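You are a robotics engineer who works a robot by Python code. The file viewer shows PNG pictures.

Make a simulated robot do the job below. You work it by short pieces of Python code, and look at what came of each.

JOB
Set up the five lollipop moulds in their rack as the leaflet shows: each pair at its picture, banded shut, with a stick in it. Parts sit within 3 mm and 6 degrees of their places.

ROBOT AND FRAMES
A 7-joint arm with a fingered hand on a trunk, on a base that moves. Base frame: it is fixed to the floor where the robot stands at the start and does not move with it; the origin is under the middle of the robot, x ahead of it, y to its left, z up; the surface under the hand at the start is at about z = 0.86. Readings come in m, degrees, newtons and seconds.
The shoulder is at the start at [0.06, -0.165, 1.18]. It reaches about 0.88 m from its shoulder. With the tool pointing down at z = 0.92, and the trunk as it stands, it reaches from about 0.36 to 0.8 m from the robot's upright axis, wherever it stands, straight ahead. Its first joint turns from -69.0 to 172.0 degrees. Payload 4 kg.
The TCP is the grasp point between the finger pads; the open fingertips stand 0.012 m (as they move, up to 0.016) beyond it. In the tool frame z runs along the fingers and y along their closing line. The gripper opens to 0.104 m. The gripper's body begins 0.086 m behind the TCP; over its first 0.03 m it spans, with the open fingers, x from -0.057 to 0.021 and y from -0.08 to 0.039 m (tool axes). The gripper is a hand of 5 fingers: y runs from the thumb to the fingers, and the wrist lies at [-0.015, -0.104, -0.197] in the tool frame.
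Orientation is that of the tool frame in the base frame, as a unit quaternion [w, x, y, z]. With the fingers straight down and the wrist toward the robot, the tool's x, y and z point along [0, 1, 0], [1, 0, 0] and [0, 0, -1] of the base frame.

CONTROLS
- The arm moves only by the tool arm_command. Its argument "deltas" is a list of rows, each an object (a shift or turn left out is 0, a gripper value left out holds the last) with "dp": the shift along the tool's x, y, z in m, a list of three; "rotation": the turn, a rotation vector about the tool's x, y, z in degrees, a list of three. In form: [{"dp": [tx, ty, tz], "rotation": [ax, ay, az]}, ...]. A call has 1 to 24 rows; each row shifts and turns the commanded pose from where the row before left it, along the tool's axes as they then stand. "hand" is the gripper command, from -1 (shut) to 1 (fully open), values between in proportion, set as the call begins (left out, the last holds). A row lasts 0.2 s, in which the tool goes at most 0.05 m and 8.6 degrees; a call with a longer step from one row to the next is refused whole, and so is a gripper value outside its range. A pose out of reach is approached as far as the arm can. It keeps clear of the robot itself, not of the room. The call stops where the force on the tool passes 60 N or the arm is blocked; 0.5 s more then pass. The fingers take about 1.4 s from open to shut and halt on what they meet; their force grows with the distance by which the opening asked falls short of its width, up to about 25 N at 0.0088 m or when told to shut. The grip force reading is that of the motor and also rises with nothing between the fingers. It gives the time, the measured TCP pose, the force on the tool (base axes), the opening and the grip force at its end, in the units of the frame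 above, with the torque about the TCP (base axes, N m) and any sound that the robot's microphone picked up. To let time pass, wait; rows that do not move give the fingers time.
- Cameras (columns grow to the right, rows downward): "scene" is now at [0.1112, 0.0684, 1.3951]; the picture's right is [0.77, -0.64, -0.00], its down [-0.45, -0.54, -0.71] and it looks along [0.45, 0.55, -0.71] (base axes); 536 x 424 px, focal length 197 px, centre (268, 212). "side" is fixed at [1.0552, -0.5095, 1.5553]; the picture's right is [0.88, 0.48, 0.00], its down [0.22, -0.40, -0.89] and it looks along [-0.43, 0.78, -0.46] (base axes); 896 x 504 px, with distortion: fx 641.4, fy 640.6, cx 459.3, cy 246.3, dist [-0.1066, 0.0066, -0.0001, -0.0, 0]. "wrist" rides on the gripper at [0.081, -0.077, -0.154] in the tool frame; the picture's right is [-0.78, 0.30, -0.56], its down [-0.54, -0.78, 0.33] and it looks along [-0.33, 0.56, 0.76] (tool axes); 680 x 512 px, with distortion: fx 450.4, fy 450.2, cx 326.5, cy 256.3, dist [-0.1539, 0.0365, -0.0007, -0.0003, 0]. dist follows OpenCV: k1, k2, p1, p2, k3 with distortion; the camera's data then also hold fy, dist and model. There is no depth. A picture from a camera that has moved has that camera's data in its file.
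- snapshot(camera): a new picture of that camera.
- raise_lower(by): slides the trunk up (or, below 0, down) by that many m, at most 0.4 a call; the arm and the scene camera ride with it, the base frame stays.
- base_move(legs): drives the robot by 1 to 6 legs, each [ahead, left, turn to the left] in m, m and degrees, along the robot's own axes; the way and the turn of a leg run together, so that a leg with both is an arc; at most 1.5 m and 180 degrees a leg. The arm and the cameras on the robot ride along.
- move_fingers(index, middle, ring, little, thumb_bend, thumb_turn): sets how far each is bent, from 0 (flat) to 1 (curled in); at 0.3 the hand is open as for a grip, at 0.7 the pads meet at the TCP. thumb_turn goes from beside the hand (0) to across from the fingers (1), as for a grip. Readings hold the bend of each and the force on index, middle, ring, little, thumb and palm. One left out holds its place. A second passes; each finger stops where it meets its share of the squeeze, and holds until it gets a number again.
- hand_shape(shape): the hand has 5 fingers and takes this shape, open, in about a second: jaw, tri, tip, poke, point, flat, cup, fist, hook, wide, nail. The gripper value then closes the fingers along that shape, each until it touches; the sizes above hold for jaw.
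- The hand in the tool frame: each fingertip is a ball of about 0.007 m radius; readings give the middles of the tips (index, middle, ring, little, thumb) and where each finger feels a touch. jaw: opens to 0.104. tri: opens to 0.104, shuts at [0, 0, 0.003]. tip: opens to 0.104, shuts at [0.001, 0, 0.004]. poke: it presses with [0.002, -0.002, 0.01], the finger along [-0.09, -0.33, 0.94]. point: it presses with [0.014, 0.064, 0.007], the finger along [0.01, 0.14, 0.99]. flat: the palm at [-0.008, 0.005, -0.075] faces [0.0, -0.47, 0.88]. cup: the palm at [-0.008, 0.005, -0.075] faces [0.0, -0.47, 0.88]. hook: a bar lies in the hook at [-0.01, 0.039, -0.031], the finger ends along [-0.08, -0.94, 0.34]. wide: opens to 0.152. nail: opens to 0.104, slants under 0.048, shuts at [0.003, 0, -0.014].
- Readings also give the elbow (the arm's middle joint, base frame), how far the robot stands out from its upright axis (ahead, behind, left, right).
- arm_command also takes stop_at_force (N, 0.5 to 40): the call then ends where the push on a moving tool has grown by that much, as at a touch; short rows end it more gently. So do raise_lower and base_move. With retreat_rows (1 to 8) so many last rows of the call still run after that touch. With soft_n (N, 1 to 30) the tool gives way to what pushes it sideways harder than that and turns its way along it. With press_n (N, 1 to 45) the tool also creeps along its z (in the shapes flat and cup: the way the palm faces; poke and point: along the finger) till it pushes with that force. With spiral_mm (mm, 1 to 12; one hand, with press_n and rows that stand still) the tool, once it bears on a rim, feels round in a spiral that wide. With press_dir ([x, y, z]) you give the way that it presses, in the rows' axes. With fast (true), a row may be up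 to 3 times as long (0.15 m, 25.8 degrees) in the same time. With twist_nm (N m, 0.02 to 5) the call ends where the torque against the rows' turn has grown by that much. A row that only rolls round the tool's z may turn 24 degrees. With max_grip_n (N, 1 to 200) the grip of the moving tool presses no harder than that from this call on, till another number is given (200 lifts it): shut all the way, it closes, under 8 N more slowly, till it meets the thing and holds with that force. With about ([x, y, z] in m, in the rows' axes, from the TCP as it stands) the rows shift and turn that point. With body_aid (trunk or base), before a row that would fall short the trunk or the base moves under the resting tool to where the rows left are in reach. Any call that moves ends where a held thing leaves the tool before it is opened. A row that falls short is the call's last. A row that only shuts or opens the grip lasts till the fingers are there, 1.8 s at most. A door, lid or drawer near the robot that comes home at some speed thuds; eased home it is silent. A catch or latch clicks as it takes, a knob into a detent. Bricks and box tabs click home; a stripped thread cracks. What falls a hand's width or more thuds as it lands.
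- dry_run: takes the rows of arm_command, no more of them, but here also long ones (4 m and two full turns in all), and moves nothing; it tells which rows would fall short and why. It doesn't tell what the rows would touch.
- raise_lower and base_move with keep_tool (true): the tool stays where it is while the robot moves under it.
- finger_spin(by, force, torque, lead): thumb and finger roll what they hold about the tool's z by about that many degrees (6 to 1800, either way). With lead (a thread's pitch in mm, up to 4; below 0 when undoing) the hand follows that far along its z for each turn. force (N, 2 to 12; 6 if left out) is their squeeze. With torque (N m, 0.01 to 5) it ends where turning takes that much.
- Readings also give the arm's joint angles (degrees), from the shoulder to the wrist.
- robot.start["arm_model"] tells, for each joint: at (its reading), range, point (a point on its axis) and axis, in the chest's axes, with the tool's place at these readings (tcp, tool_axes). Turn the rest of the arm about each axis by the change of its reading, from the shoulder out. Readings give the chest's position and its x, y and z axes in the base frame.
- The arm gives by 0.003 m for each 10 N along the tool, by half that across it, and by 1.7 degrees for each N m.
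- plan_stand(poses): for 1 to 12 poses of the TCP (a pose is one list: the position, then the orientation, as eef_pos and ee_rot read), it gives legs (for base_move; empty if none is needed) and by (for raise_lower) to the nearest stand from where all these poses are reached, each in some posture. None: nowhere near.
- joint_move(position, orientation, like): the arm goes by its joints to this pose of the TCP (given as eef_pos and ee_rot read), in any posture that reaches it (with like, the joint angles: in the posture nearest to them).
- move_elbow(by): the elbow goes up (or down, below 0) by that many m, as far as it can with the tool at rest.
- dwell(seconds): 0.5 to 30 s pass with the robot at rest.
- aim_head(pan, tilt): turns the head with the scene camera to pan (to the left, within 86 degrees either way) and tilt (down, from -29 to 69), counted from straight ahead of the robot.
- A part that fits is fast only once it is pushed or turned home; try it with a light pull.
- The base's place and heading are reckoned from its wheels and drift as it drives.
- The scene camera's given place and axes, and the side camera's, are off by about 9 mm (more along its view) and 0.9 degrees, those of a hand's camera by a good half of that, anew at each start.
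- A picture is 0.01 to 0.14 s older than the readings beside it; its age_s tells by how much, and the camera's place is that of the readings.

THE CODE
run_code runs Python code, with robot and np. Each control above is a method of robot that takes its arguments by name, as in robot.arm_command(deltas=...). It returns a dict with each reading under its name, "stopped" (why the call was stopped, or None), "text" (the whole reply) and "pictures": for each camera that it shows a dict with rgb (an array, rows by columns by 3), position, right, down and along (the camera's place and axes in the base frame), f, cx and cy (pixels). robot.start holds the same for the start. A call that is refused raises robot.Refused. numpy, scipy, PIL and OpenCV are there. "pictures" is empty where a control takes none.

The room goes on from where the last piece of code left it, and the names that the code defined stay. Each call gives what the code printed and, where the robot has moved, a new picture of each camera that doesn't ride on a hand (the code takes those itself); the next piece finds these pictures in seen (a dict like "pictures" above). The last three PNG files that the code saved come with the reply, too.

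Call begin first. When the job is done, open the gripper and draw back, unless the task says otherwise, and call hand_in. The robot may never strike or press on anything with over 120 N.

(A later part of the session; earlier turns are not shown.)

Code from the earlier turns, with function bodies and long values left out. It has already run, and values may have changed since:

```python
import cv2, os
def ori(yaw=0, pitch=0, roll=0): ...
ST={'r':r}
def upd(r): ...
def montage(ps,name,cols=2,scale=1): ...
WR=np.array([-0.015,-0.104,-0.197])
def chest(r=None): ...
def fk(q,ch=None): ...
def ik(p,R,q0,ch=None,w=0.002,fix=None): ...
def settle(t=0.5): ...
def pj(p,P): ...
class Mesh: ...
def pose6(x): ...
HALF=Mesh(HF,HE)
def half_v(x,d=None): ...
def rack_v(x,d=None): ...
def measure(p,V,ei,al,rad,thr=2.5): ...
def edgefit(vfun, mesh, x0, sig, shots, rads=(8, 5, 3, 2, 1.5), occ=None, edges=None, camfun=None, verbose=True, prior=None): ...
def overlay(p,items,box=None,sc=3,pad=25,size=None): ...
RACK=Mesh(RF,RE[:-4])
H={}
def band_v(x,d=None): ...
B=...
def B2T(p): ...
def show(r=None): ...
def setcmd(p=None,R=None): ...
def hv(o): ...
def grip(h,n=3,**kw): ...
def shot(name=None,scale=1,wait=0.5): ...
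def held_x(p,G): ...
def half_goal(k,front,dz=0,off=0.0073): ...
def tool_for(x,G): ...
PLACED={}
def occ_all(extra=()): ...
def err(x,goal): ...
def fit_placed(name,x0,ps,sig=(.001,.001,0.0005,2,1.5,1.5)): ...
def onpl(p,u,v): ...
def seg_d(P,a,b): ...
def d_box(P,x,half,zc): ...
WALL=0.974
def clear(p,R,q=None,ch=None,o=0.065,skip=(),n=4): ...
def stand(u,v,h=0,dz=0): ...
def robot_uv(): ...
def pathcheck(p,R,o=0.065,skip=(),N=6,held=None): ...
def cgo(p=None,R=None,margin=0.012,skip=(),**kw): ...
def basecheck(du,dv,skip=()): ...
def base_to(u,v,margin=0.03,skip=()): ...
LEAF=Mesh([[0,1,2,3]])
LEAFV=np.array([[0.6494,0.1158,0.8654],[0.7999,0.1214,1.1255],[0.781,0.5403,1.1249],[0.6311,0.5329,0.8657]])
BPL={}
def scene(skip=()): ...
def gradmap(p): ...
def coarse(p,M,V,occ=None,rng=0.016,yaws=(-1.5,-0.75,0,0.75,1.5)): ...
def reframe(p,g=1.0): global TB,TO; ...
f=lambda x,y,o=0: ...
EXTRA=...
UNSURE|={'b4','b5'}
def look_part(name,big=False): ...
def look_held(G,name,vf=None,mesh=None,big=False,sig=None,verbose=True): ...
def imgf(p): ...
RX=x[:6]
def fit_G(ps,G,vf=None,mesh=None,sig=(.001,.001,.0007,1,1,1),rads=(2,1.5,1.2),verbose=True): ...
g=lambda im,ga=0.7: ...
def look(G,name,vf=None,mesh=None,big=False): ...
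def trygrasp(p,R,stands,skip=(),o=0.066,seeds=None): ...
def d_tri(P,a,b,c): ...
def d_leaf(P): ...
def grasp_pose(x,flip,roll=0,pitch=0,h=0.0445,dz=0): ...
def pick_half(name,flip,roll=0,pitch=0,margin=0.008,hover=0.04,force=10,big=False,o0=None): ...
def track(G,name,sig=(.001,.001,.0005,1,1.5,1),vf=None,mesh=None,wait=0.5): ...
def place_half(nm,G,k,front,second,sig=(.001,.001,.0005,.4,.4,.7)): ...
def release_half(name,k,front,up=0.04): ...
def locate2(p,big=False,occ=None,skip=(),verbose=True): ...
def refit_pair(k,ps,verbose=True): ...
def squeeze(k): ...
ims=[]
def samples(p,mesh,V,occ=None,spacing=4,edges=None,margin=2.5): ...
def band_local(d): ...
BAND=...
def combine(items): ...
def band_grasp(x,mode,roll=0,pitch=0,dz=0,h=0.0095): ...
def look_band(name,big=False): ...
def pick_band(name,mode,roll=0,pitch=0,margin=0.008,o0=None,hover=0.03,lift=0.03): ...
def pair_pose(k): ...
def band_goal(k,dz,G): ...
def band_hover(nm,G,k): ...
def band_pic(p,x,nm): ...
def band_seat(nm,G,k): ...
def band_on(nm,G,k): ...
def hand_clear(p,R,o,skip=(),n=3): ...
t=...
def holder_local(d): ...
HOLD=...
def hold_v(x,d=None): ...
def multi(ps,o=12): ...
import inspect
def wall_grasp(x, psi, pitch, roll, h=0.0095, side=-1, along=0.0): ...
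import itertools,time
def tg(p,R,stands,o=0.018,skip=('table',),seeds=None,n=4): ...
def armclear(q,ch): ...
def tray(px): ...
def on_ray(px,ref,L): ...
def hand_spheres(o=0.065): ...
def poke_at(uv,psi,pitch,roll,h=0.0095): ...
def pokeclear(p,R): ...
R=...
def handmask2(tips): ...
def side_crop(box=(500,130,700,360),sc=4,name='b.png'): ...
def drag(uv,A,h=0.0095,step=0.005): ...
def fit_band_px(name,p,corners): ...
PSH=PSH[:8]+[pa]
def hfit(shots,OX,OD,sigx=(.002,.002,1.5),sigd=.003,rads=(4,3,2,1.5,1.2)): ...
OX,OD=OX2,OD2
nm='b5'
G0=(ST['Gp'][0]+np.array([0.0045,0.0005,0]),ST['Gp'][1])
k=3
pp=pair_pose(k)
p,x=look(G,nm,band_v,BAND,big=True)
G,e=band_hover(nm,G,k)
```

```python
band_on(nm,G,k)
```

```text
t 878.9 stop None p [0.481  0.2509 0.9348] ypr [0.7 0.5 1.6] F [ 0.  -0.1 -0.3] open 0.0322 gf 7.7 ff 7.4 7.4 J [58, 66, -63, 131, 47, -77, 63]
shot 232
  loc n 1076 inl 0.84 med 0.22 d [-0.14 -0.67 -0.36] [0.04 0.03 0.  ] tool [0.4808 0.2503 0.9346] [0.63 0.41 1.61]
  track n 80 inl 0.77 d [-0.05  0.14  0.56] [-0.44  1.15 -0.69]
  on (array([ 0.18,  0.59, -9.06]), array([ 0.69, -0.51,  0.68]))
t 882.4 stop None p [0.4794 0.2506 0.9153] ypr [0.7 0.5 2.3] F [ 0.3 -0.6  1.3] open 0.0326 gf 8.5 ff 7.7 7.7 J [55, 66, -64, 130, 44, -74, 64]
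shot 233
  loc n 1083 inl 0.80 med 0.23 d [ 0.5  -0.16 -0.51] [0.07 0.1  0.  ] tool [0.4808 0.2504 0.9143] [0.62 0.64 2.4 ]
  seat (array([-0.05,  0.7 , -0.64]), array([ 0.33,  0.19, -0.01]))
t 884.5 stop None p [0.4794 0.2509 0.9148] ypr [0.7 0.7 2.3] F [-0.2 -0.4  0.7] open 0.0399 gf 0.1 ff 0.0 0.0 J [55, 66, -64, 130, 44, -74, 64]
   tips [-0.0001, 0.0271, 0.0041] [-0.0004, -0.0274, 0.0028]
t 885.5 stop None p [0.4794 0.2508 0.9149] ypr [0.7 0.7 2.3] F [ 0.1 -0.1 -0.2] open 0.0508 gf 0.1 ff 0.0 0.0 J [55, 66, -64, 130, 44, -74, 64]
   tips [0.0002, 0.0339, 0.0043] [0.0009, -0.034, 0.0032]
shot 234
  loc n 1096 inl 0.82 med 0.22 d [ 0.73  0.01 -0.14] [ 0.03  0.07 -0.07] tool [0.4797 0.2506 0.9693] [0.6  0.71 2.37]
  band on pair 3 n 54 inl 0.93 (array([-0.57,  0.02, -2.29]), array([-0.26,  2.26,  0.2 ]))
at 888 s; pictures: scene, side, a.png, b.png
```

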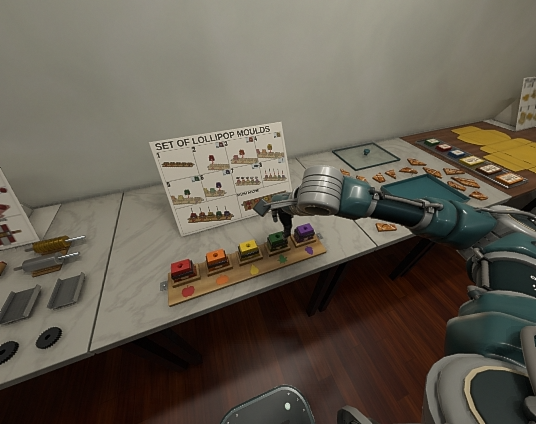

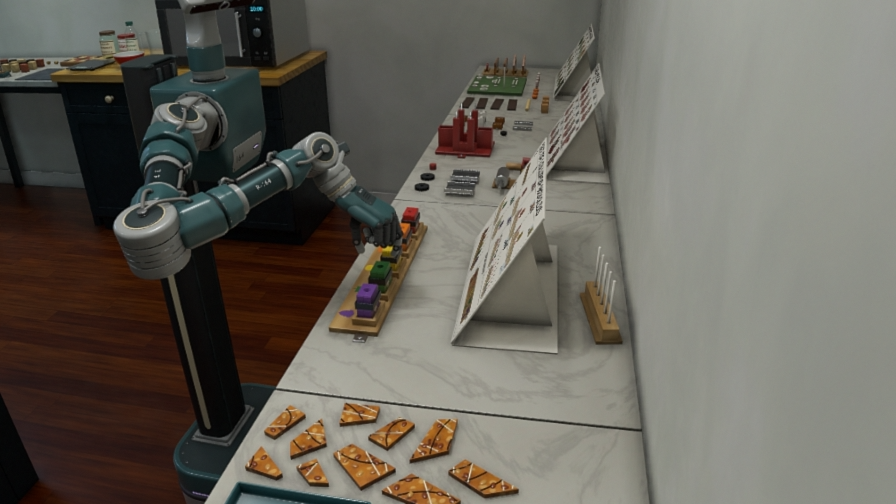

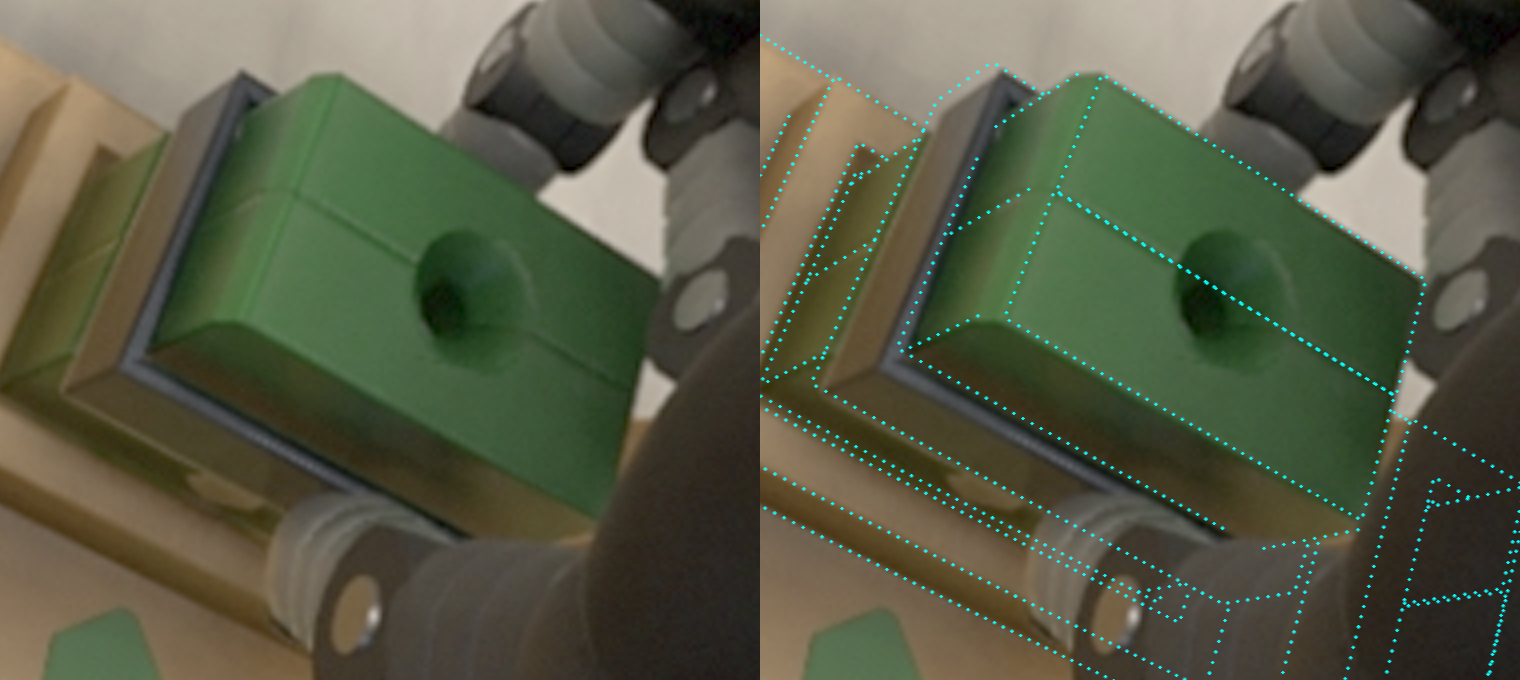

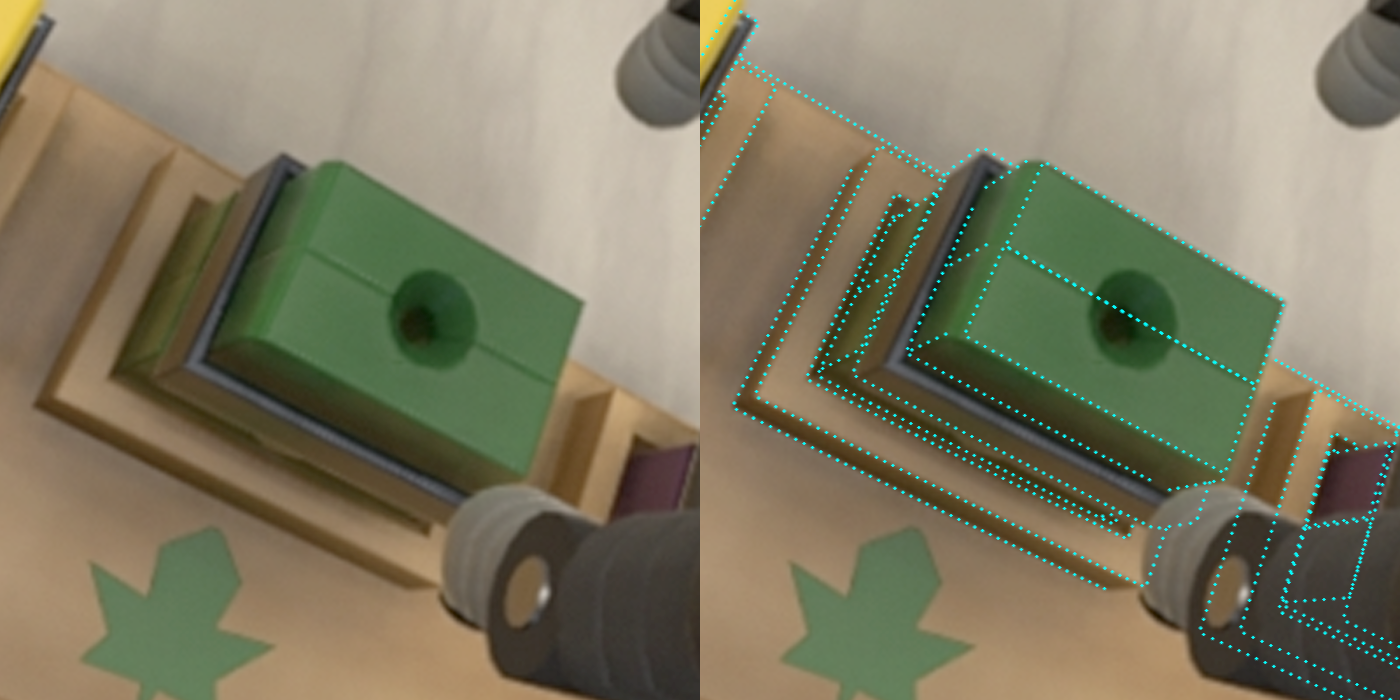

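```python
cgo([0.48,0.25,1.02],ori(1),step=0.03)
base_to(-0.20,0.43)
cgo([0.36,0.22,0.97],ori(5,-38,0),step=0.04,astep=6,margin=0.02)
FS=[]
for v in (0.10,0.27):
    cgo([0.39,v,0.93],ori(5,-38,0),step=0.04,margin=0.02)
    p=shot(); locate2(p,big=(v==0.10)); 
    if v==0.10: reframe(p)
    FS.append(p)
def rectify(p,u,v0,v1,z0,z1,s=3000):
    vs=np.arange(v1,v0,-1/s); zs=np.arange(z1,z0,-1/s); V_,Z_=np.meshgrid(vs,zs)
    P=np.stack([u-0.015*(V_-0.345),V_,Z_],-1).reshape(-1,3); q=pj(p,P).reshape(*V_.shape,2).astype(np.float32)
    return cv2.remap(p['rgb'],q[...,0],q[...,1],cv2.INTER_CUBIC)
montage([g(q['rgb']) for q in FS],'a.png')
montage([g(rectify(q,0.462,0.11,0.58,0.86,0.96)) for q in FS],'b.png',cols=1)
```

```text
clear ((0.055, 'grn1', 'itip'), np.float64(0.5))
t 888.6 stop None p [0.4793 0.2504 1.0186] ypr [ 1.2 -0.1 -0.1] F [0.7 0.5 0.1] open 0.0508 gf 0.0 ff 0.0 0.0 J [68, 64, -57, 132, 58, -87, 60]
  base clear (0.078, 'grn1', 'itip')
t 891.7 stop None p [0.2634 0.2468 1.0195] ypr [ 1.3 -0.1 -0.1] F [ 0.1 -0.1 -0.3] open 0.0508 gf 0.1 ff 0.1 0.0 J [68, 64, -57, 132, 58, -88, 60]
  robot [-0.2082  0.4281 -0.5248]
  clear ((0.079, 'table', 'ttip'), np.float64(1.0))
t 893.6 stop None p [0.359  0.2193 0.9688] ypr [  5.  -38.1  -0. ] F [-0.1  1.   0.2] open 0.0509 gf 0.1 ff 0.1 0.0 J [41, 70, -59, 127, -5, -48, 81]
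  clear ((0.039, 'table', 'ttip'), np.float64(1.0))
t 895.5 stop None p [0.39   0.0997 0.9315] ypr [  5.1 -37.9  -0.1] F [-0.   0.5  0.4] open 0.0509 gf 0.1 ff 0.1 0.0 J [35, 78, -57, 109, -16, -24, 96]
shot 235
  loc n 788 inl 0.85 med 0.30 d [ 2.88 -0.97  0.01] [ 0.01  0.02 -0.12] tool [0.3935 0.0987 0.9314] [  4.86 -37.93  -0.02]
  clear ((0.039, 'table', 'ttip'), np.float64(0.83))
t 897.6 stop None p [0.3894 0.2688 0.9283] ypr [  5.  -37.9  -0.1] F [0.  0.4 0.2] open 0.0509 gf 0.2 ff 0.0 0.1 J [41, 58, -63, 120, -12, -52, 81]
shot 236
  loc n 947 inl 0.81 med 0.33 d [ 0.01 -0.06  0.05] [-0.04 -0.01 -0.18] tool [0.3896 0.2692 0.9292] [  4.76 -37.92  -0.05]
at 898 s; pictures: scene, side, a.png, b.png
```

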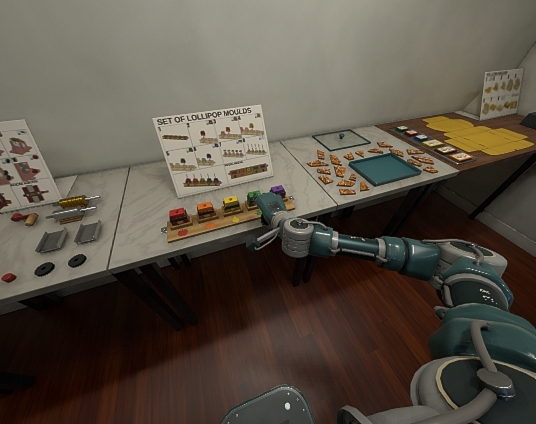

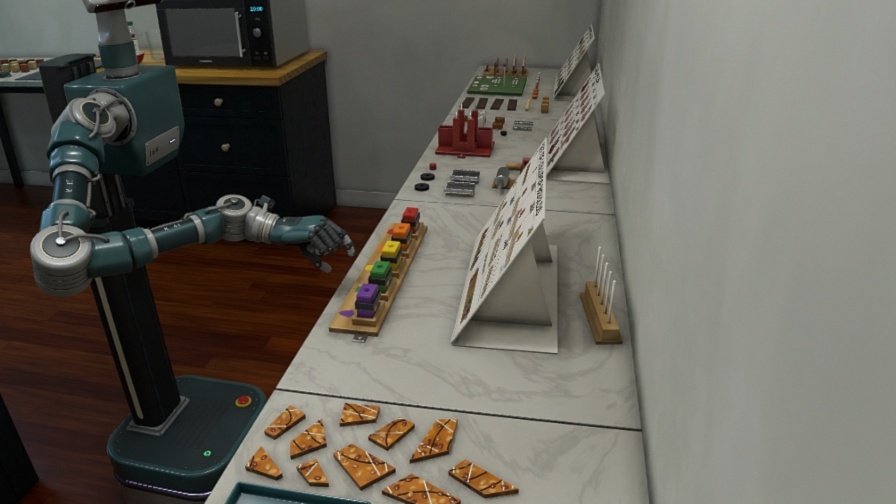

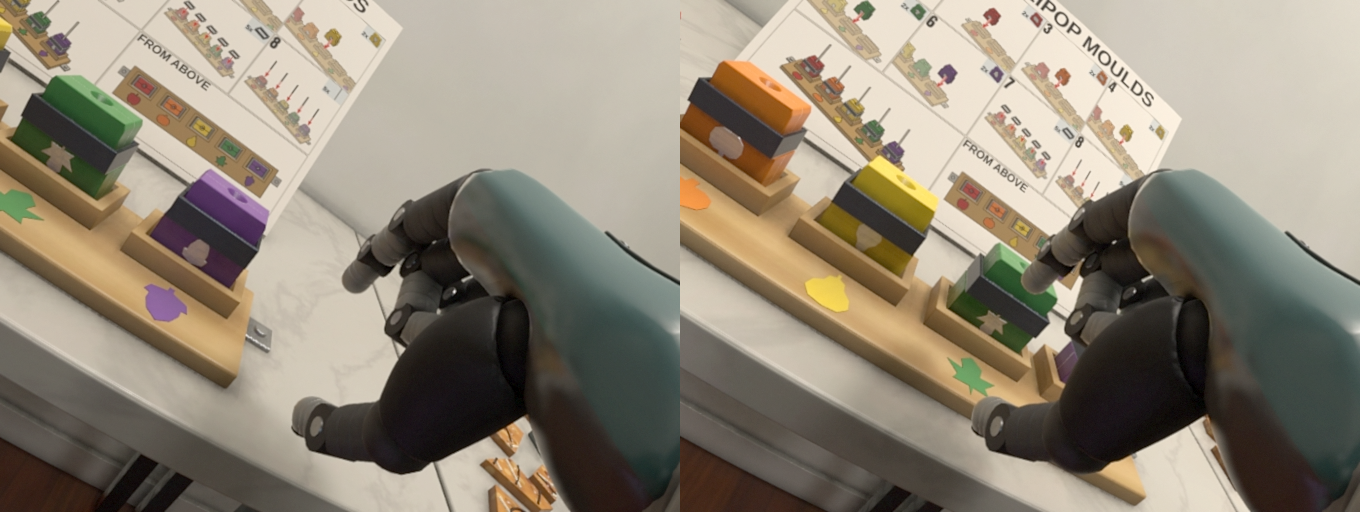

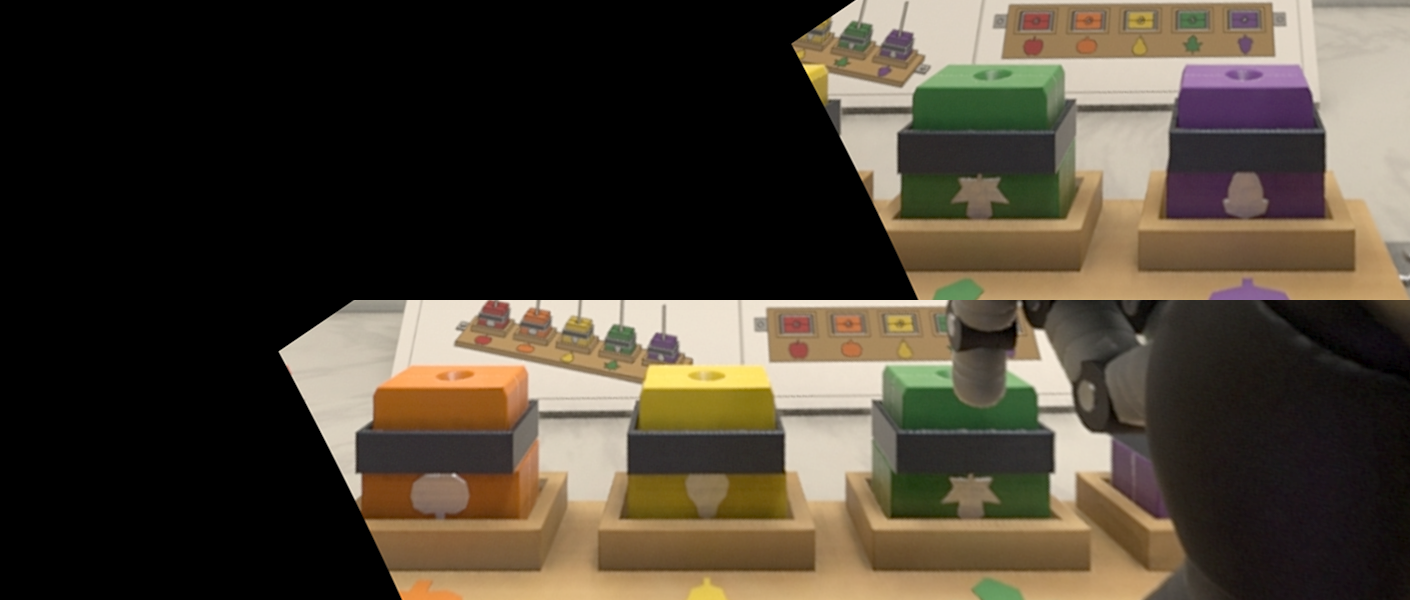

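```python
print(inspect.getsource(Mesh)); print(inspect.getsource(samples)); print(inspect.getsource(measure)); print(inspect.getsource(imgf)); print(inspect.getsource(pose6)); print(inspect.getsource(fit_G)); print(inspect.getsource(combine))
t,R=pose6(OX)
def hole(i,s=0.0325): return t+R@np.array([0,(i-2)*s,OD[5]])
ims=[]
for q in PSH:
    im=g(cv2.resize(q['rgb'],None,fx=1,fy=1)).copy()
    for i in range(5):
        a=pj(q,hole(i))[0]; b=pj(q,np.r_[hole(i)[:2],0.985])[0]
        for c in (a,b):
            if np.all(np.abs(c)<2000): cv2.circle(im,(int(c[0]),int(c[1])),2,(255,0,0),-1)
    ims.append(im)
montage([ims[i] for i in (0,2,4,7,8,5)],'a.png',cols=2,scale=1.25)
```

```text
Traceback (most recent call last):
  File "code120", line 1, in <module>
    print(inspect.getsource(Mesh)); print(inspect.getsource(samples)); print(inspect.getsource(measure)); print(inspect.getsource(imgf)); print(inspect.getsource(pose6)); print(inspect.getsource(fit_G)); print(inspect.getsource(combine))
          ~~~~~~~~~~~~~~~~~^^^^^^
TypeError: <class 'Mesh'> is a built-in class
at 898 s; pictures: none, as the robot has not moved
```

```python
t,R=pose6(OX)
def hole(i,s=0.0325):
    t,R=pose6(OX); return t+R@np.array([0,(i-2)*s,OD[5]])
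ims=[]
for q in PSH:
    im=g(cv2.resize(q['rgb'],None,fx=1,fy=1)).copy()
    for i in range(5):
        a=pj(q,hole(i))[0]; b=pj(q,np.r_[hole(i)[:2],0.985])[0]
        for c in (a,b):
            if np.all(np.abs(c)<2000): cv2.circle(im,(int(round(c[0])),int(round(c[1]))),1,(255,0,0),-1)
    ims.append(im[:340,150:])
montage([ims[i] for i in (0,2,4,7,8,5)],'a.png',cols=2,scale=1.7)
```

```text
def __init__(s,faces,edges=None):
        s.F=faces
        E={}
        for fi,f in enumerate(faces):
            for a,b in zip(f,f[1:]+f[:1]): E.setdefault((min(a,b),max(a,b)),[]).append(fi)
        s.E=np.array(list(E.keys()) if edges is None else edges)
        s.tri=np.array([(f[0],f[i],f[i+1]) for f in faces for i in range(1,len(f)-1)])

at 898 s; pictures: a.png
```

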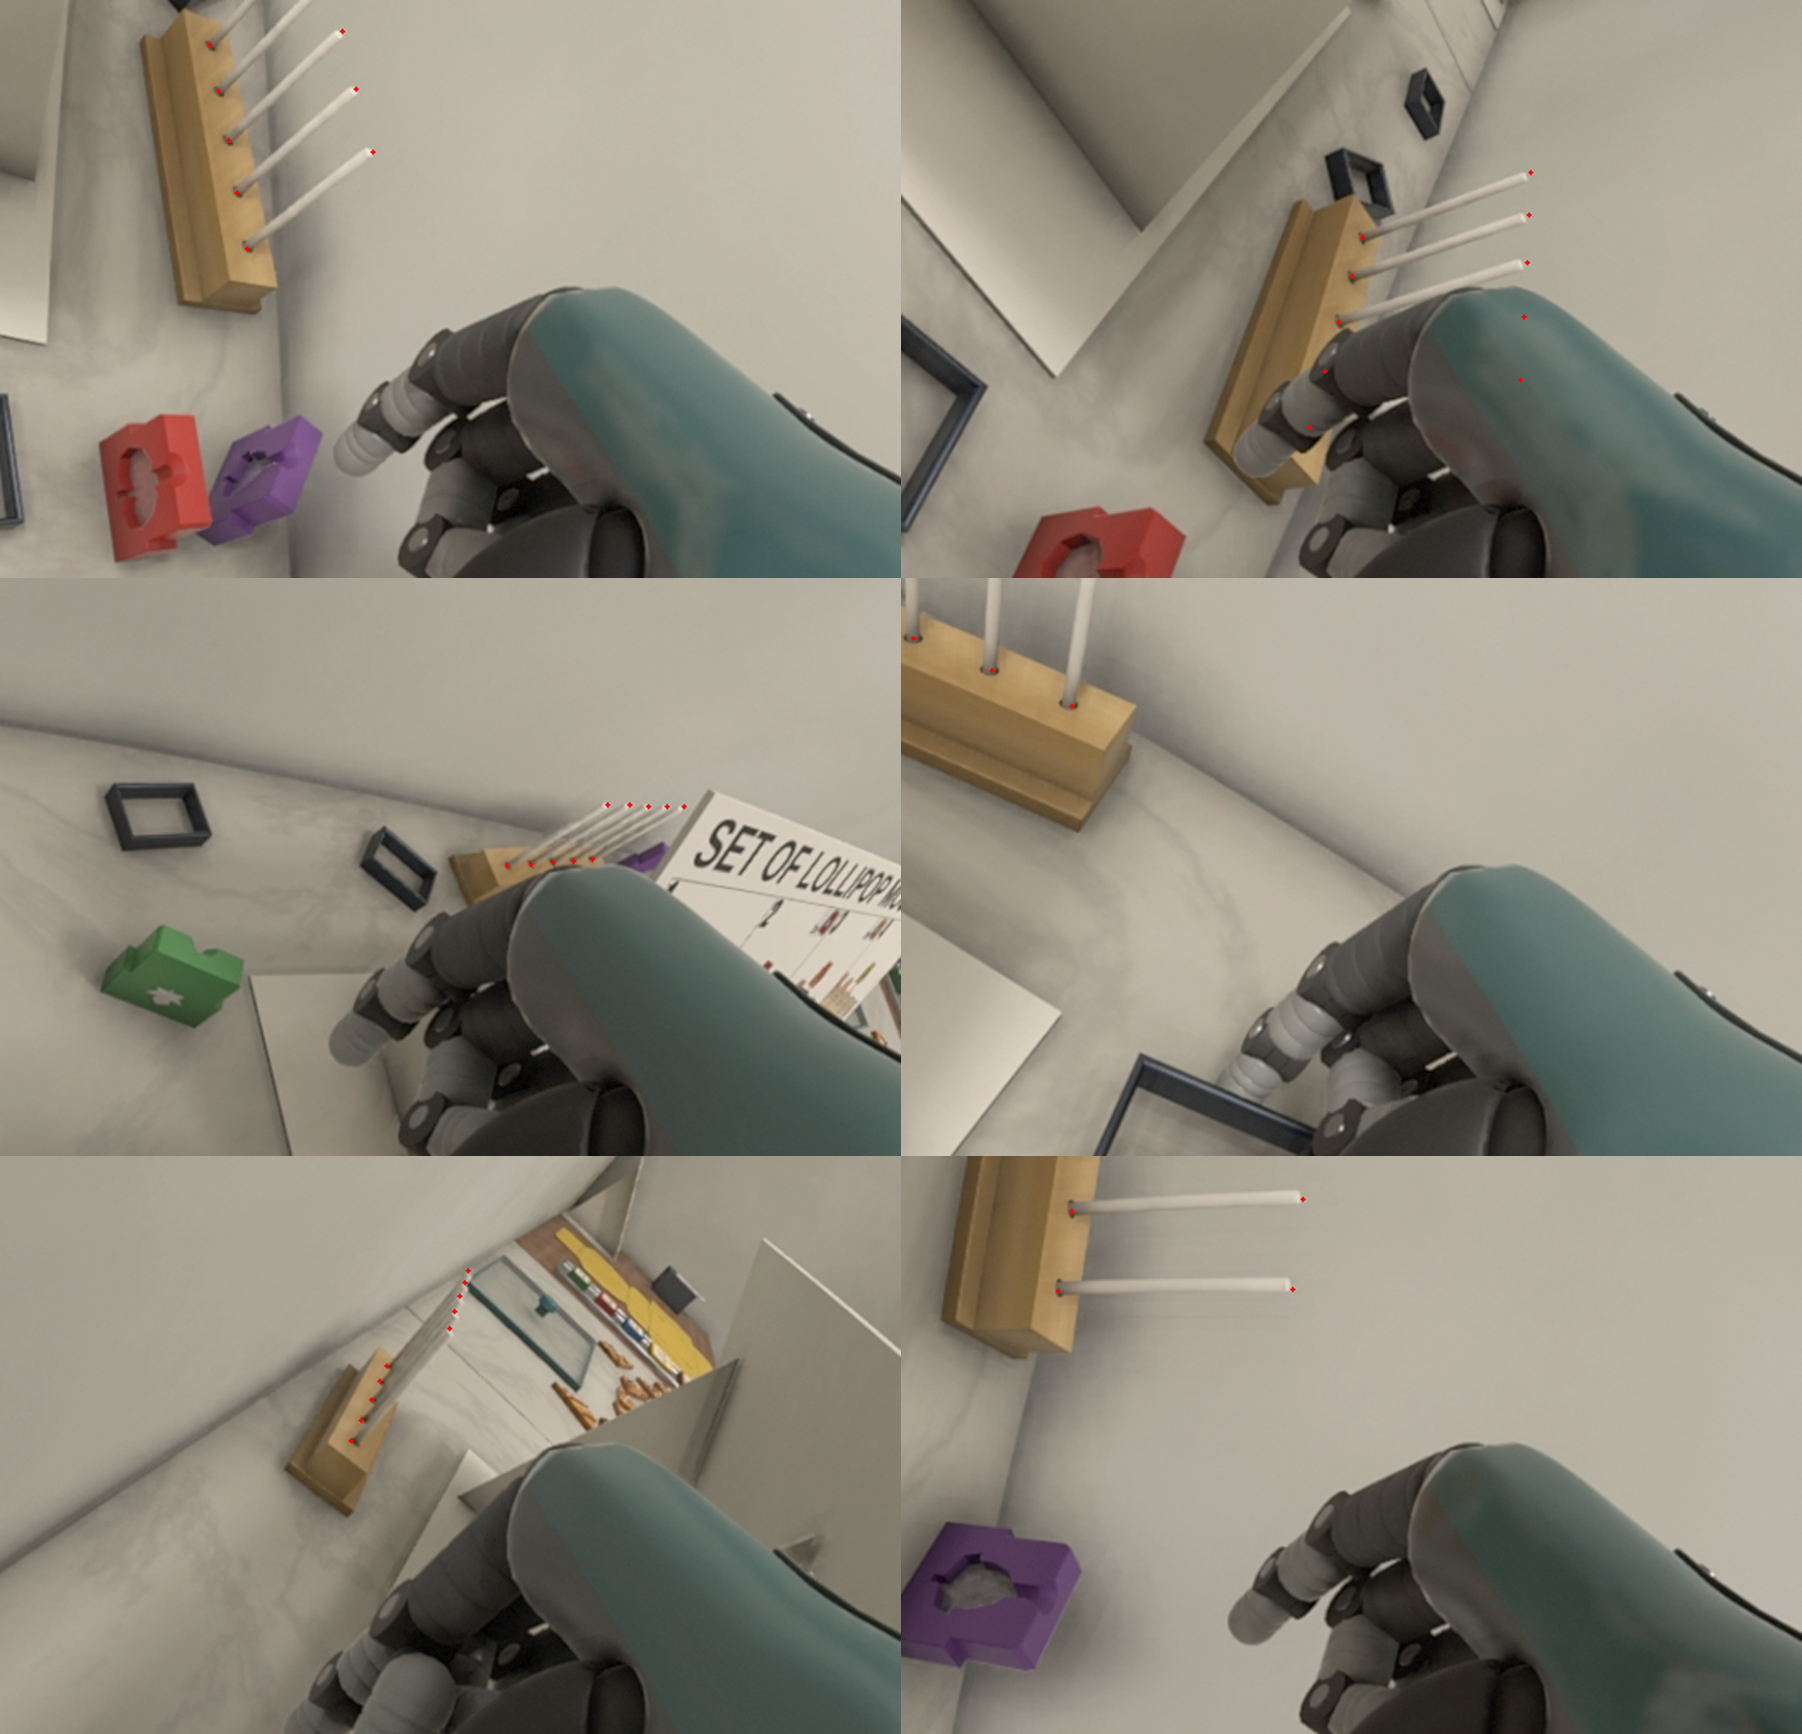

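```python
NS=24
def stick_mesh():
    F=[[i,(i+1)%NS,NS+(i+1)%NS,NS+i] for i in range(NS)]+[list(range(NS))[::-1],list(range(NS,2*NS))]
    m=Mesh(F); m.sil=np.ones(2*NS,bool); return m
STICK=stick_mesh(); SR,SL=0.0021,0.118
def stick_v(x,r=None,L=None):
    # origin at the top centre, axis z up
    r=r or SR; L=L or SL; a=np.arange(NS)*2*np.pi/NS; c=np.c_[r*np.cos(a),r*np.sin(a)]
    t,R=pose6(x); return np.vstack([np.c_[c,np.full(NS,-L)],np.c_[c,np.zeros(NS)]])@R.T+t
SM,_=combine([(STICK,stick_v(np.zeros(6)))]*5)
def rowv(x): return np.vstack([stick_v(np.r_[hole(i,x[0])[:2]+x[3:5],x[1],0,0,0],x[2],0.088) for i in range(5)])
x,info=edgefit(rowv,SM,[0.0325,0.983,0.0021,0,0],[.0005,.002,.0003,.0005,.0005],[PSH[i] for i in (0,1,2,3,5,6,7)],rads=(2,1.5,1.2),occ=LEAFV[LEAF.tri]); print(x*1000)
SP,SZ,SR=x[:3]
S={i:np.r_[hole(i,SP)[:2],SZ,0,0,0] for i in range(5)}
for i in S: print(i,S[i][:3].round(4))
EXTRA.pop('sticks',None); EXTRA['holder']=(OX.copy(),[0.025,0.085,0.017],0.017)
def stick_grasp(x,psi,roll,pitch=0,down=0.008,dz=0):
    R=ori(psi,pitch,roll); return np.array([x[0],x[1],x[2]-down+dz])-R@np.array([0.0,-0.0005,0.0035]),R
c0,rad0,nm0=hand_spheres(0.016)
def env_d(P):
    return {'leaf':d_leaf(P),'wall':WALL-0.015*(P[:,1]+0.046)-P[:,0]+0.004}
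def score(i,psi,roll,pitch=0,others=(),down=0.008):
    out=[]
    for dz in (0,0.018,0.036):
        p,R=stick_grasp(S[i],psi,roll,pitch,down,dz); P=p+c0@R.T; D=env_d(P)
        for j in others: D['s%d'%j]=np.hypot(np.linalg.norm(P[:,:2]-S[j][:2],axis=1),np.maximum(P[:,2]-SZ,0))-SR+0.012
        out+=[(round(float((d-rad0).min()),3),k,nm0[int((d-rad0).argmin())],dz) for k,d in D.items()]
    return sorted(out)
t0=time.time()
for i in range(5):
    res=[]
    for psi in range(-180,180,10):
        for ro in range(-80,81,5):
            s=score(i,psi,ro); res.append((s[0][0],psi,ro,s[:2]))
    res.sort(key=lambda t:-t[0]); print(i)
    for r in res[:5]: print('  ',r)
print(time.time()-t0)
```

```text
fit n 1469 / 1473 med 0.20 inl 0.93
[ 32.0021 983.0014   1.9423  -0.4419   0.5863]
0 [0.9297 0.1894 0.983 ]
1 [0.9238 0.2209 0.983 ]
2 [0.9179 0.2523 0.983 ]
3 [0.912  0.2838 0.983 ]
4 [0.9061 0.3152 0.983 ]
0
   (0.03, 120, -60, [(0.03, 'wall', 'ttip', 0), (0.03, 'wall', 'ttip', 0.018)])
   (0.03, 120, -55, [(0.03, 'wall', 'ttip', 0), (0.03, 'wall', 'ttip', 0.018)])
   (0.03, 120, -50, [(0.03, 'wall', 'ttip', 0), (0.03, 'wall', 'ttip', 0.018)])
   (0.03, 120, -45, [(0.03, 'wall', 'ttip', 0), (0.03, 'wall', 'ttip', 0.018)])
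   (0.03, 120, -40, [(0.03, 'wall', 'ttip', 0), (0.03, 'wall', 'ttip', 0.018)])
1
   (0.033, 130, -55, [(0.033, 'wall', 'ttip', 0), (0.033, 'wall', 'ttip', 0.018)])
   (0.033, 130, -50, [(0.033, 'wall', 'ttip', 0), (0.033, 'wall', 'ttip', 0.018)])
   (0.031, 120, -35, [(0.031, 'leaf', 'cam', 0.036), (0.031, 'wall', 'cdip', 0)])
   (0.031, 140, -70, [(0.031, 'wall', 'ttip', 0), (0.031, 'wall', 'ttip', 0.018)])
   (0.03, -140, 70, [(0.03, 'wall', 'cam', 0), (0.03, 'wall', 'cam', 0.018)])
2
   (0.029, 130, -45, [(0.029, 'leaf', 'wrist', 0), (0.031, 'leaf', 'wrist', 0.018)])
   (0.029, 140, -65, [(0.029, 'leaf', 'imcp', 0), (0.033, 'leaf', 'imcp', 0.018)])
   (0.028, -140, 65, [(0.028, 'wall', 'cam', 0), (0.028, 'wall', 'cam', 0.018)])
   (0.028, 140, -60, [(0.028, 'wall', 'wrist', 0), (0.028, 'wall', 'wrist', 0.018)])
   (0.026, -140, 70, [(0.026, 'leaf', 'wrist', 0), (0.03, 'leaf', 'wrist', 0.018)])
3
   (0.029, -140, 65, [(0.029, 'leaf', 'wrist', 0), (0.033, 'leaf', 'wrist', 0.018)])
   (0.029, 140, -60, [(0.029, 'leaf', 'wrist', 0.036), (0.031, 'leaf', 'wrist', 0.018)])
   (0.028, 140, -65, [(0.028, 'leaf', 'wrist', 0.036), (0.03, 'leaf', 'imcp', 0)])
   (0.027, 140, -55, [(0.027, 'wall', 'wrist', 0), (0.027, 'wall', 'wrist', 0.018)])
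   (0.026, 140, -70, [(0.026, 'leaf', 'imcp', 0), (0.029, 'leaf', 'imcp', 0.018)])
4
   (0.031, -140, 65, [(0.031, 'leaf', 'palm2', 0), (0.031, 'leaf', 'wrist', 0.036)])
   (0.028, -140, 60, [(0.028, 'leaf', 'wrist', 0.036), (0.03, 'wall', 'cam', 0)])
   (0.026, -140, 70, [(0.026, 'leaf', 'palm2', 0), (0.03, 'leaf', 'palm2', 0.018)])
   (0.024, 140, -55, [(0.024, 'leaf', 'wrist', 0.018), (0.025, 'leaf', 'wrist', 0.036)])
   (0.024, 140, -50, [(0.024, 'wall', 'wrist', 0), (0.024, 'wall', 'wrist', 0.018)])
10.994778394699097
at 898 s; pictures: none, as the robot has not moved
```

```python
q=np.array(ST['r']['joint angles']); ch=chest(); pp,RR,pts=fk(q,ch)
for i,x in enumerate(pts): print(i,(ch[1].T@(x-ch[0])).round(4))
L1=np.linalg.norm(pts[3]-pts[1]); L2=np.linalg.norm(pp+RR@WR-pts[3]); SH=ch[1].T@(pts[1]-ch[0]); print(L1,L2,SH)
def elbows(sh,w,n=24):
    d=w-sh; D=np.linalg.norm(d)
    if D>L1+L2-0.015: return None
    a=(L1**2-L2**2+D**2)/(2*D); r=np.sqrt(L1**2-a*a); d/=D; e1=np.cross(d,[0,0,1]); e1/=np.linalg.norm(e1); e2=np.cross(e1,d)
    th=np.radians([-45,-30,-15,0,15,30,45,60]); return np.degrees(th),sh+a*d+r*(np.cos(th)[:,None]*e1+np.sin(th)[:,None]*e2)
AR=np.r_[0.075,0.05,0.048,0.042,0.042,0.042,0.042,0.055]
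def arm_score(p,R,st):
    c,C=stand(*st); sh=c+C@SH; w=p+R@WR; E=elbows(sh,w)
    if E is None: return None
    P=np.array([[e]+[e+(w-e)*a for a in (.2,.35,.5,.62,.74,.86)]+[sh+(e-sh)*.5] for e in E[1]])
    D=env_d(P.reshape(-1,3)); d=np.minimum(D['leaf'],D['wall']).reshape(len(P),-1)-AR
    return d.min(1)
stands=[(0.32,0.28,0,0.2),(0.32,0.42,0,0.2),(0.32,0.28,0,0.12),(0.19,0.1,0,0.1),(0.19,0.0,45,0.1),(0.19,-0.15,90,0.0),(0.19,-0.15,90,0.15),(0.19,-0.25,90,0.0),(0.19,-0.05,90,0.15),(0.32,-0.40,90,0)]
HS={i:[(score(i,psi,ro)[0][0],psi,ro) for psi in range(70,160,10) for ro in range(-75,1,5)] for i in (0,2,4)}
for i in (0,2,4):
    print('stick',i)
    for st in stands:
        best=[]
        for s,psi,ro in HS[i]:
            if s<0.008: continue
            a=[arm_score(*stick_grasp(S[i],psi,ro,dz=dz),st) for dz in (0,0.036)]
            if a[0] is None or a[1] is None: continue
            a=np.minimum(a[0],a[1]); best.append((round(min(s,a[3]),3),psi,ro,s,a.round(3)))
        best.sort(key=lambda t:-t[0]); print('  ',st,best[:1])
```

```text
0 [ 0.0571 -0.094   0.0001]
1 [ 0.0571 -0.164   0.0002]
2 [ 0.0934 -0.2501 -0.0407]
3 [ 0.1947 -0.4416 -0.1414]
4 [ 0.2654 -0.366  -0.1545]
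5 [ 0.3851 -0.1845 -0.1622]
6 [ 0.438  -0.1797 -0.1763]
0.3405526106835352 0.32089067814821276 [ 0.0571 -0.164   0.0002]
stick 0
   (0.32, 0.28, 0, 0.2) [(0.03, 120, -60, 0.03, array([0.07 , 0.074, 0.078, 0.079, 0.079, 0.078, 0.075, 0.07 ]))]
   (0.32, 0.42, 0, 0.2) [(0.03, 120, -60, 0.03, array([0.052, 0.058, 0.061, 0.063, 0.064, 0.063, 0.061, 0.058]))]
   (0.32, 0.28, 0, 0.12) [(0.03, 120, -60, 0.03, array([0.073, 0.078, 0.081, 0.083, 0.083, 0.081, 0.077, 0.072]))]
   (0.19, 0.1, 0, 0.1) [(0.03, 120, -60, 0.03, array([0.078, 0.08 , 0.082, 0.082, 0.081, 0.08 , 0.077, 0.074]))]
   (0.19, 0.0, 45, 0.1) [(0.03, 120, -60, 0.03, array([0.088, 0.092, 0.095, 0.095, 0.094, 0.091, 0.086, 0.08 ]))]
   (0.19, -0.15, 90, 0.0) [(0.03, 120, -60, 0.03, array([0.091, 0.095, 0.098, 0.099, 0.098, 0.094, 0.089, 0.083]))]
   (0.19, -0.15, 90, 0.15) [(0.03, 120, -60, 0.03, array([0.089, 0.092, 0.094, 0.095, 0.093, 0.09 , 0.085, 0.08 ]))]
   (0.19, -0.25, 90, 0.0) [(0.03, 120, -60, 0.03, array([0.095, 0.099, 0.101, 0.102, 0.101, 0.098, 0.093, 0.087]))]
   (0.19, -0.05, 90, 0.15) [(0.03, 120, -60, 0.03, array([0.081, 0.085, 0.088, 0.089, 0.088, 0.086, 0.081, 0.076]))]
   (0.32, -0.4, 90, 0) [(0.03, 120, -60, 0.03, array([0.105, 0.104, 0.091, 0.081, 0.081, 0.09 , 0.1  , 0.095]))]
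stick 2
   (0.32, 0.28, 0, 0.2) [(0.029, 130, -45, 0.029, array([0.017, 0.024, 0.028, 0.032, 0.035, 0.037, 0.038, 0.038]))]
   (0.32, 0.42, 0, 0.2) [(np.float64(0.028), 140, -65, 0.029, array([0.013, 0.021, 0.026, 0.028, 0.029, 0.028, 0.027, 0.024]))]
   (0.32, 0.28, 0, 0.12) [(0.029, 130, -45, 0.029, array([0.021, 0.026, 0.03 , 0.033, 0.035, 0.037, 0.037, 0.037]))]
   (0.19, 0.1, 0, 0.1) [(0.02, 130, -65, 0.02, array([0.036, 0.038, 0.039, 0.039, 0.039, 0.038, 0.036, 0.033]))]
   (0.19, 0.0, 45, 0.1) [(0.029, 130, -45, 0.029, array([0.033, 0.037, 0.04 , 0.042, 0.042, 0.042, 0.041, 0.039]))]
   (0.19, -0.15, 90, 0.0) [(0.029, 130, -45, 0.029, array([0.038, 0.041, 0.043, 0.045, 0.045, 0.044, 0.041, 0.038]))]
   (0.19, -0.15, 90, 0.15) [(0.029, 130, -45, 0.029, array([0.033, 0.037, 0.04 , 0.042, 0.043, 0.043, 0.042, 0.04 ]))]
   (0.19, -0.25, 90, 0.0) [(0.029, 130, -45, 0.029, array([0.04 , 0.043, 0.045, 0.046, 0.046, 0.045, 0.042, 0.039]))]
   (0.19, -0.05, 90, 0.15) [(0.029, 130, -45, 0.029, array([0.027, 0.031, 0.035, 0.038, 0.039, 0.04 , 0.04 , 0.038]))]
   (0.32, -0.4, 90, 0) [(0.029, 130, -45, 0.029, array([0.055, 0.058, 0.06 , 0.061, 0.061, 0.059, 0.057, 0.053]))]
stick 4
   (0.32, 0.28, 0, 0.2) [(0.017, 150, -75, 0.017, array([0.006, 0.013, 0.018, 0.02 , 0.019, 0.016, 0.011, 0.006]))]
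   (0.32, 0.42, 0, 0.2) [(0.009, 130, -35, 0.009, array([-0.018, -0.01 ,  0.   ,  0.012,  0.023,  0.034,  0.039,  0.043]))]
   (0.32, 0.28, 0, 0.12) [(np.float64(0.017), 140, -75, 0.019, array([0.009, 0.015, 0.017, 0.017, 0.016, 0.014, 0.011, 0.005]))]
   (0.19, 0.1, 0, 0.1) []
   (0.19, 0.0, 45, 0.1) [(0.019, 140, -75, 0.019, array([0.023, 0.025, 0.026, 0.026, 0.024, 0.021, 0.017, 0.012]))]
   (0.19, -0.15, 90, 0.0) [(np.float64(0.022), 140, -55, 0.024, array([0.014, 0.017, 0.02 , 0.022, 0.021, 0.019, 0.015, 0.01 ]))]
   (0.19, -0.15, 90, 0.15) [(0.019, 140, -75, 0.019, array([0.021, 0.023, 0.024, 0.024, 0.022, 0.02 , 0.016, 0.012]))]
   (0.19, -0.25, 90, 0.0) [(np.float64(0.021), 140, -55, 0.024, array([0.015, 0.018, 0.02 , 0.021, 0.02 , 0.018, 0.014, 0.009]))]
   (0.19, -0.05, 90, 0.15) [(0.019, 140, -75, 0.019, array([0.016, 0.019, 0.02 , 0.02 , 0.019, 0.017, 0.013, 0.009]))]
   (0.32, -0.4, 90, 0) [(0.024, 140, -55, 0.024, array([0.029, 0.032, 0.034, 0.035, 0.034, 0.032, 0.029, 0.026]))]
at 898 s; pictures: none, as the robot has not moved
```

```python
STP=(0.31,0.30,0,0.12)
GR={}
for i in range(5):
    best=[]
    for psi in range(110,156,5):
        for ro in range(-75,-34,5):
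            s=score(i,psi,ro,others=range(i+1,5))
            a=[arm_score(*stick_grasp(S[i],psi,ro,dz=dz),STP) for dz in (0,0.04)]
            if a[0] is None or a[1] is None: continue
            a=np.minimum(a[0],a[1]); best.append((round(float(min(s[0][0],a[2:5].min())),3),psi,ro,s[0],a[1:6].round(3)))
    best.sort(key=lambda t:-t[0]); print('stick',i)
    for b in best[:5]:
        pp,RR=stick_grasp(S[i],b[1],b[2]); q,e=ik(pp,RR,[75,65,-80,75,60,-60,-80],stand(*STP)); print('  ',b,q.round(),round(e,1))
```

```text
stick 0
   (0.024, 140, -75, (0.024, 's1', 'itip', 0), array([0.093, 0.091, 0.089, 0.087, 0.084])) [  35.   25.  -15.   57.  107.  -90. -171.] 0.0
   (0.024, 140, -70, (0.024, 's1', 'itip', 0), array([0.088, 0.087, 0.085, 0.083, 0.08 ])) [  41.   34.  -36.   59.  121.  -81. -169.] 0.0
   (0.023, 135, -75, (0.023, 's1', 'itip', 0), array([0.108, 0.109, 0.107, 0.104, 0.101])) [  34.   33.  -29.   64.  121.  -76. -171.] 0.0
   (0.023, 135, -70, (0.023, 's1', 'itip', 0), array([0.105, 0.105, 0.103, 0.1  , 0.097])) [  37.   36.  -34.   65.  121.  -74. -166.] 0.0
   (0.023, 135, -65, (0.023, 's1', 'itip', 0), array([0.1  , 0.099, 0.097, 0.095, 0.092])) [  40.   37.  -38.   66.  120.  -73. -161.] 0.0
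stick 1
   (0.024, 140, -75, (0.024, 's2', 'itip', 0), array([0.087, 0.091, 0.092, 0.091, 0.088])) [  36.   30.  -29.   62.  118.  -80. -171.] 0.0
   (0.024, 140, -70, (0.024, 's2', 'itip', 0), array([0.084, 0.086, 0.087, 0.087, 0.084])) [  40.   33.  -37.   64.  120.  -76. -167.] 0.0
   (0.024, 140, -65, (0.024, 's2', 'itip', 0), array([0.079, 0.082, 0.083, 0.082, 0.08 ])) [  42.   34.  -40.   65.  119.  -76. -161.] 0.0
   (0.023, 135, -75, (0.023, 's2', 'itip', 0), array([0.081, 0.084, 0.085, 0.085, 0.083])) [  34.   33.  -32.   68.  121.  -71. -169.] 0.0
   (0.023, 135, -70, (0.023, 's2', 'itip', 0), array([0.077, 0.079, 0.081, 0.08 , 0.079])) [  36.   35.  -36.   70.  120.  -70. -163.] 0.0
stick 2
   (0.025, 145, -75, (0.025, 's3', 'itip', 0), array([0.066, 0.07 , 0.072, 0.072, 0.069])) [  38.   25.  -28.   60.  114.  -84. -171.] 0.0
   (0.024, 140, -75, (0.024, 'leaf', 'imcp', 0), array([0.062, 0.064, 0.065, 0.065, 0.063])) [  36.   30.  -35.   66.  120.  -74. -170.] 0.0
   (0.024, 140, -70, (0.024, 's3', 'itip', 0), array([0.057, 0.059, 0.06 , 0.06 , 0.059])) [  39.   32.  -38.   68.  119.  -72. -164.] 0.0
   (0.024, 140, -65, (0.024, 's3', 'itip', 0), array([0.052, 0.054, 0.056, 0.057, 0.057])) [  41.   33.  -42.   69.  118.  -72. -159.] 0.0
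   (0.024, 140, -60, (0.024, 's3', 'itip', 0), array([0.048, 0.052, 0.055, 0.055, 0.053])) [  44.   34.  -45.   69.  116.  -72. -153.] 0.0
stick 3
   (0.025, 145, -75, (0.025, 'leaf', 'imcp', 0), array([0.041, 0.046, 0.047, 0.047, 0.044])) [  39.   27.  -37.   64.  120.  -76. -171.] 0.0
   (0.025, 145, -70, (0.025, 's4', 'itip', 0), array([0.037, 0.041, 0.043, 0.043, 0.04 ])) [  41.   28.  -40.   65.  119.  -75. -165.] 0.0
   (0.024, 140, -70, (0.024, 's4', 'itip', 0), array([0.03 , 0.032, 0.033, 0.033, 0.032])) [  38.   30.  -40.   71.  118.  -69. -162.] 0.0
   (0.024, 140, -65, (0.024, 's4', 'itip', 0), array([0.025, 0.028, 0.03 , 0.031, 0.031])) [  41.   31.  -43.   72.  116.  -68. -156.] 0.0
   (0.024, 140, -60, (0.024, 's4', 'itip', 0), array([0.023, 0.026, 0.03 , 0.03 , 0.028])) [  44.   32.  -47.   72.  115.  -68. -150.] 0.0
stick 4
   (0.021, 145, -75, (0.026, 'leaf', 'palm', 0), array([0.016, 0.021, 0.022, 0.021, 0.019])) [  38.   25.  -38.   67.  118.  -73. -169.] 0.0
   (0.017, 150, -75, (0.017, 'wall', 'wrist', 0), array([0.022, 0.025, 0.026, 0.025, 0.023])) [  40.   22.  -35.   60.  116.  -81. -171.] 0.0
   (0.016, 145, -70, (0.031, 'leaf', 'palm', 0), array([0.012, 0.016, 0.018, 0.019, 0.016])) [  41.   27.  -42.   68.  117.  -72. -163.] 0.0
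   (0.014, 150, -70, (0.014, 'wall', 'wrist', 0), array([0.017, 0.02 , 0.022, 0.024, 0.02 ])) [  44.   25.  -42.   62.  118.  -78. -167.] 0.0
   (0.012, 140, -75, (0.019, 'leaf', 'wrist', 0.036), array([0.011, 0.013, 0.013, 0.012, 0.01 ])) [  35.   27.  -38.   72.  117.  -66. -166.] 0.0
at 898 s; pictures: none, as the robot has not moved
```

```python
cgo([0.36,0.22,1.0],ori(5,0,0),step=0.04,astep=6,margin=0.02)
grip(hv(0.016),n=2)
r=upd(robot.raise_lower(by=0.12)); settle(0.5); setcmd(); show()
base_to(-0.06,0.305)
cgo([0.47,0.05,1.06],ori(60,0,-25),step=0.04,astep=6,margin=0.02)
cgo([0.50,0.03,1.04],ori(125,0,-50),step=0.04,astep=6,margin=0.02)
upd(robot.aim_head(pan=-20,tilt=55))
_scene0=scene
def scene(skip=()):
    it=[(RACK,rack_v(RX)),(LEAF,LEAFV)]+[(HALF,half_v(PLACED.get(k,x))) for k,x in H.items() if k not in skip and k not in UNSURE]+[(BAND,band_v(BPL.get(k,x))) for k,x in B.items() if k not in skip and k not in UNSURE]
    if 'holder' not in skip: it.append((HOLD,hold_v(OX)))
    return combine(it)
p=shot(); locate2(p,big=True); reframe(p); print(robot_uv(),ST['r']['stands out'],B2T(np.array(ST['r']['elbow'])))
montage([g(overlay(p,[scene()],box=(0,0,680,512),sc=1.4))],'a.png',cols=1)
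```

```text
clear ((0.054, 'grn2', 'itip'), np.float64(0.25))
t 899.9 stop None p [0.3591 0.2222 0.9988] ypr [ 5.1 -0.2 -0. ] F [ 0.4 -0.4  0.2] open 0.0509 gf 0.1 ff 0.1 0.0 J [69, 60, -62, 113, 58, -76, 44]
t 901.9 stop None p [0.3591 0.2203 0.9995] ypr [ 4.8 -0.3  0. ] F [ 0.1  0.3 -0.2] open 0.0133 gf 0.1 ff 0.1 0.0 J [69, 60, -62, 113, 58, -76, 44]
   tips [0.0001, 0.0139, 0.0041] [0.0001, -0.0146, 0.0033]
t 904.2 stop None p [0.3606 0.2206 1.1187] ypr [ 4.8 -0.3  0. ] F [-0.   0.1 -0.1] open 0.0134 gf 0.1 ff 0.1 0.0 J [71, 60, -64, 112, 59, -75, 45]
  base clear (0.177, 'pur1', 'itip')
t 907.2 stop None p [0.508  0.099  1.1189] ypr [ 5.1 -0.1  0.1] F [ 0.1 -0.   0.1] open 0.0134 gf 0.0 ff 0.0 0.0 J [71, 60, -64, 113, 59, -75, 45]
  robot [-0.0541  0.3056 -0.4447]
  clear ((0.138, 'pur1', 'itip'), np.float64(1.0))
t 910.4 stop None p [0.4696 0.0492 1.0596] ypr [ 59.9  -0.3 -25.3] F [0.2 0.3 0.4] open 0.0134 gf 0.0 ff 0.0 0.0 J [61, 77, -68, 117, 73, -44, -26]
  clear ((0.134, 'pur1', 'itip'), np.float64(0.67))
t 913.2 stop None p [0.5003 0.0298 1.0386] ypr [125.2  -0.  -50.2] F [1.4 0.3 0.1] open 0.0134 gf 0.1 ff 0.1 0.0 J [51, 68, -58, 81, 136, -69, -149]
shot 237
  loc n 619 inl 0.81 med 0.28 d [-4.35  0.53  0.06] [ 0.01  0.01 -0.07] tool [0.4958 0.0307 1.0392] [124.99  -0.14 -50.06]
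(np.float64(-0.05821227037184601), np.float64(0.3067745443773275), np.float64(-0.5129846128642441)) [0.576, 0.24, 0.24, 0.545] [ 0.1198 -0.1675  1.2232]
at 915 s; pictures: scene, side, a.png
```

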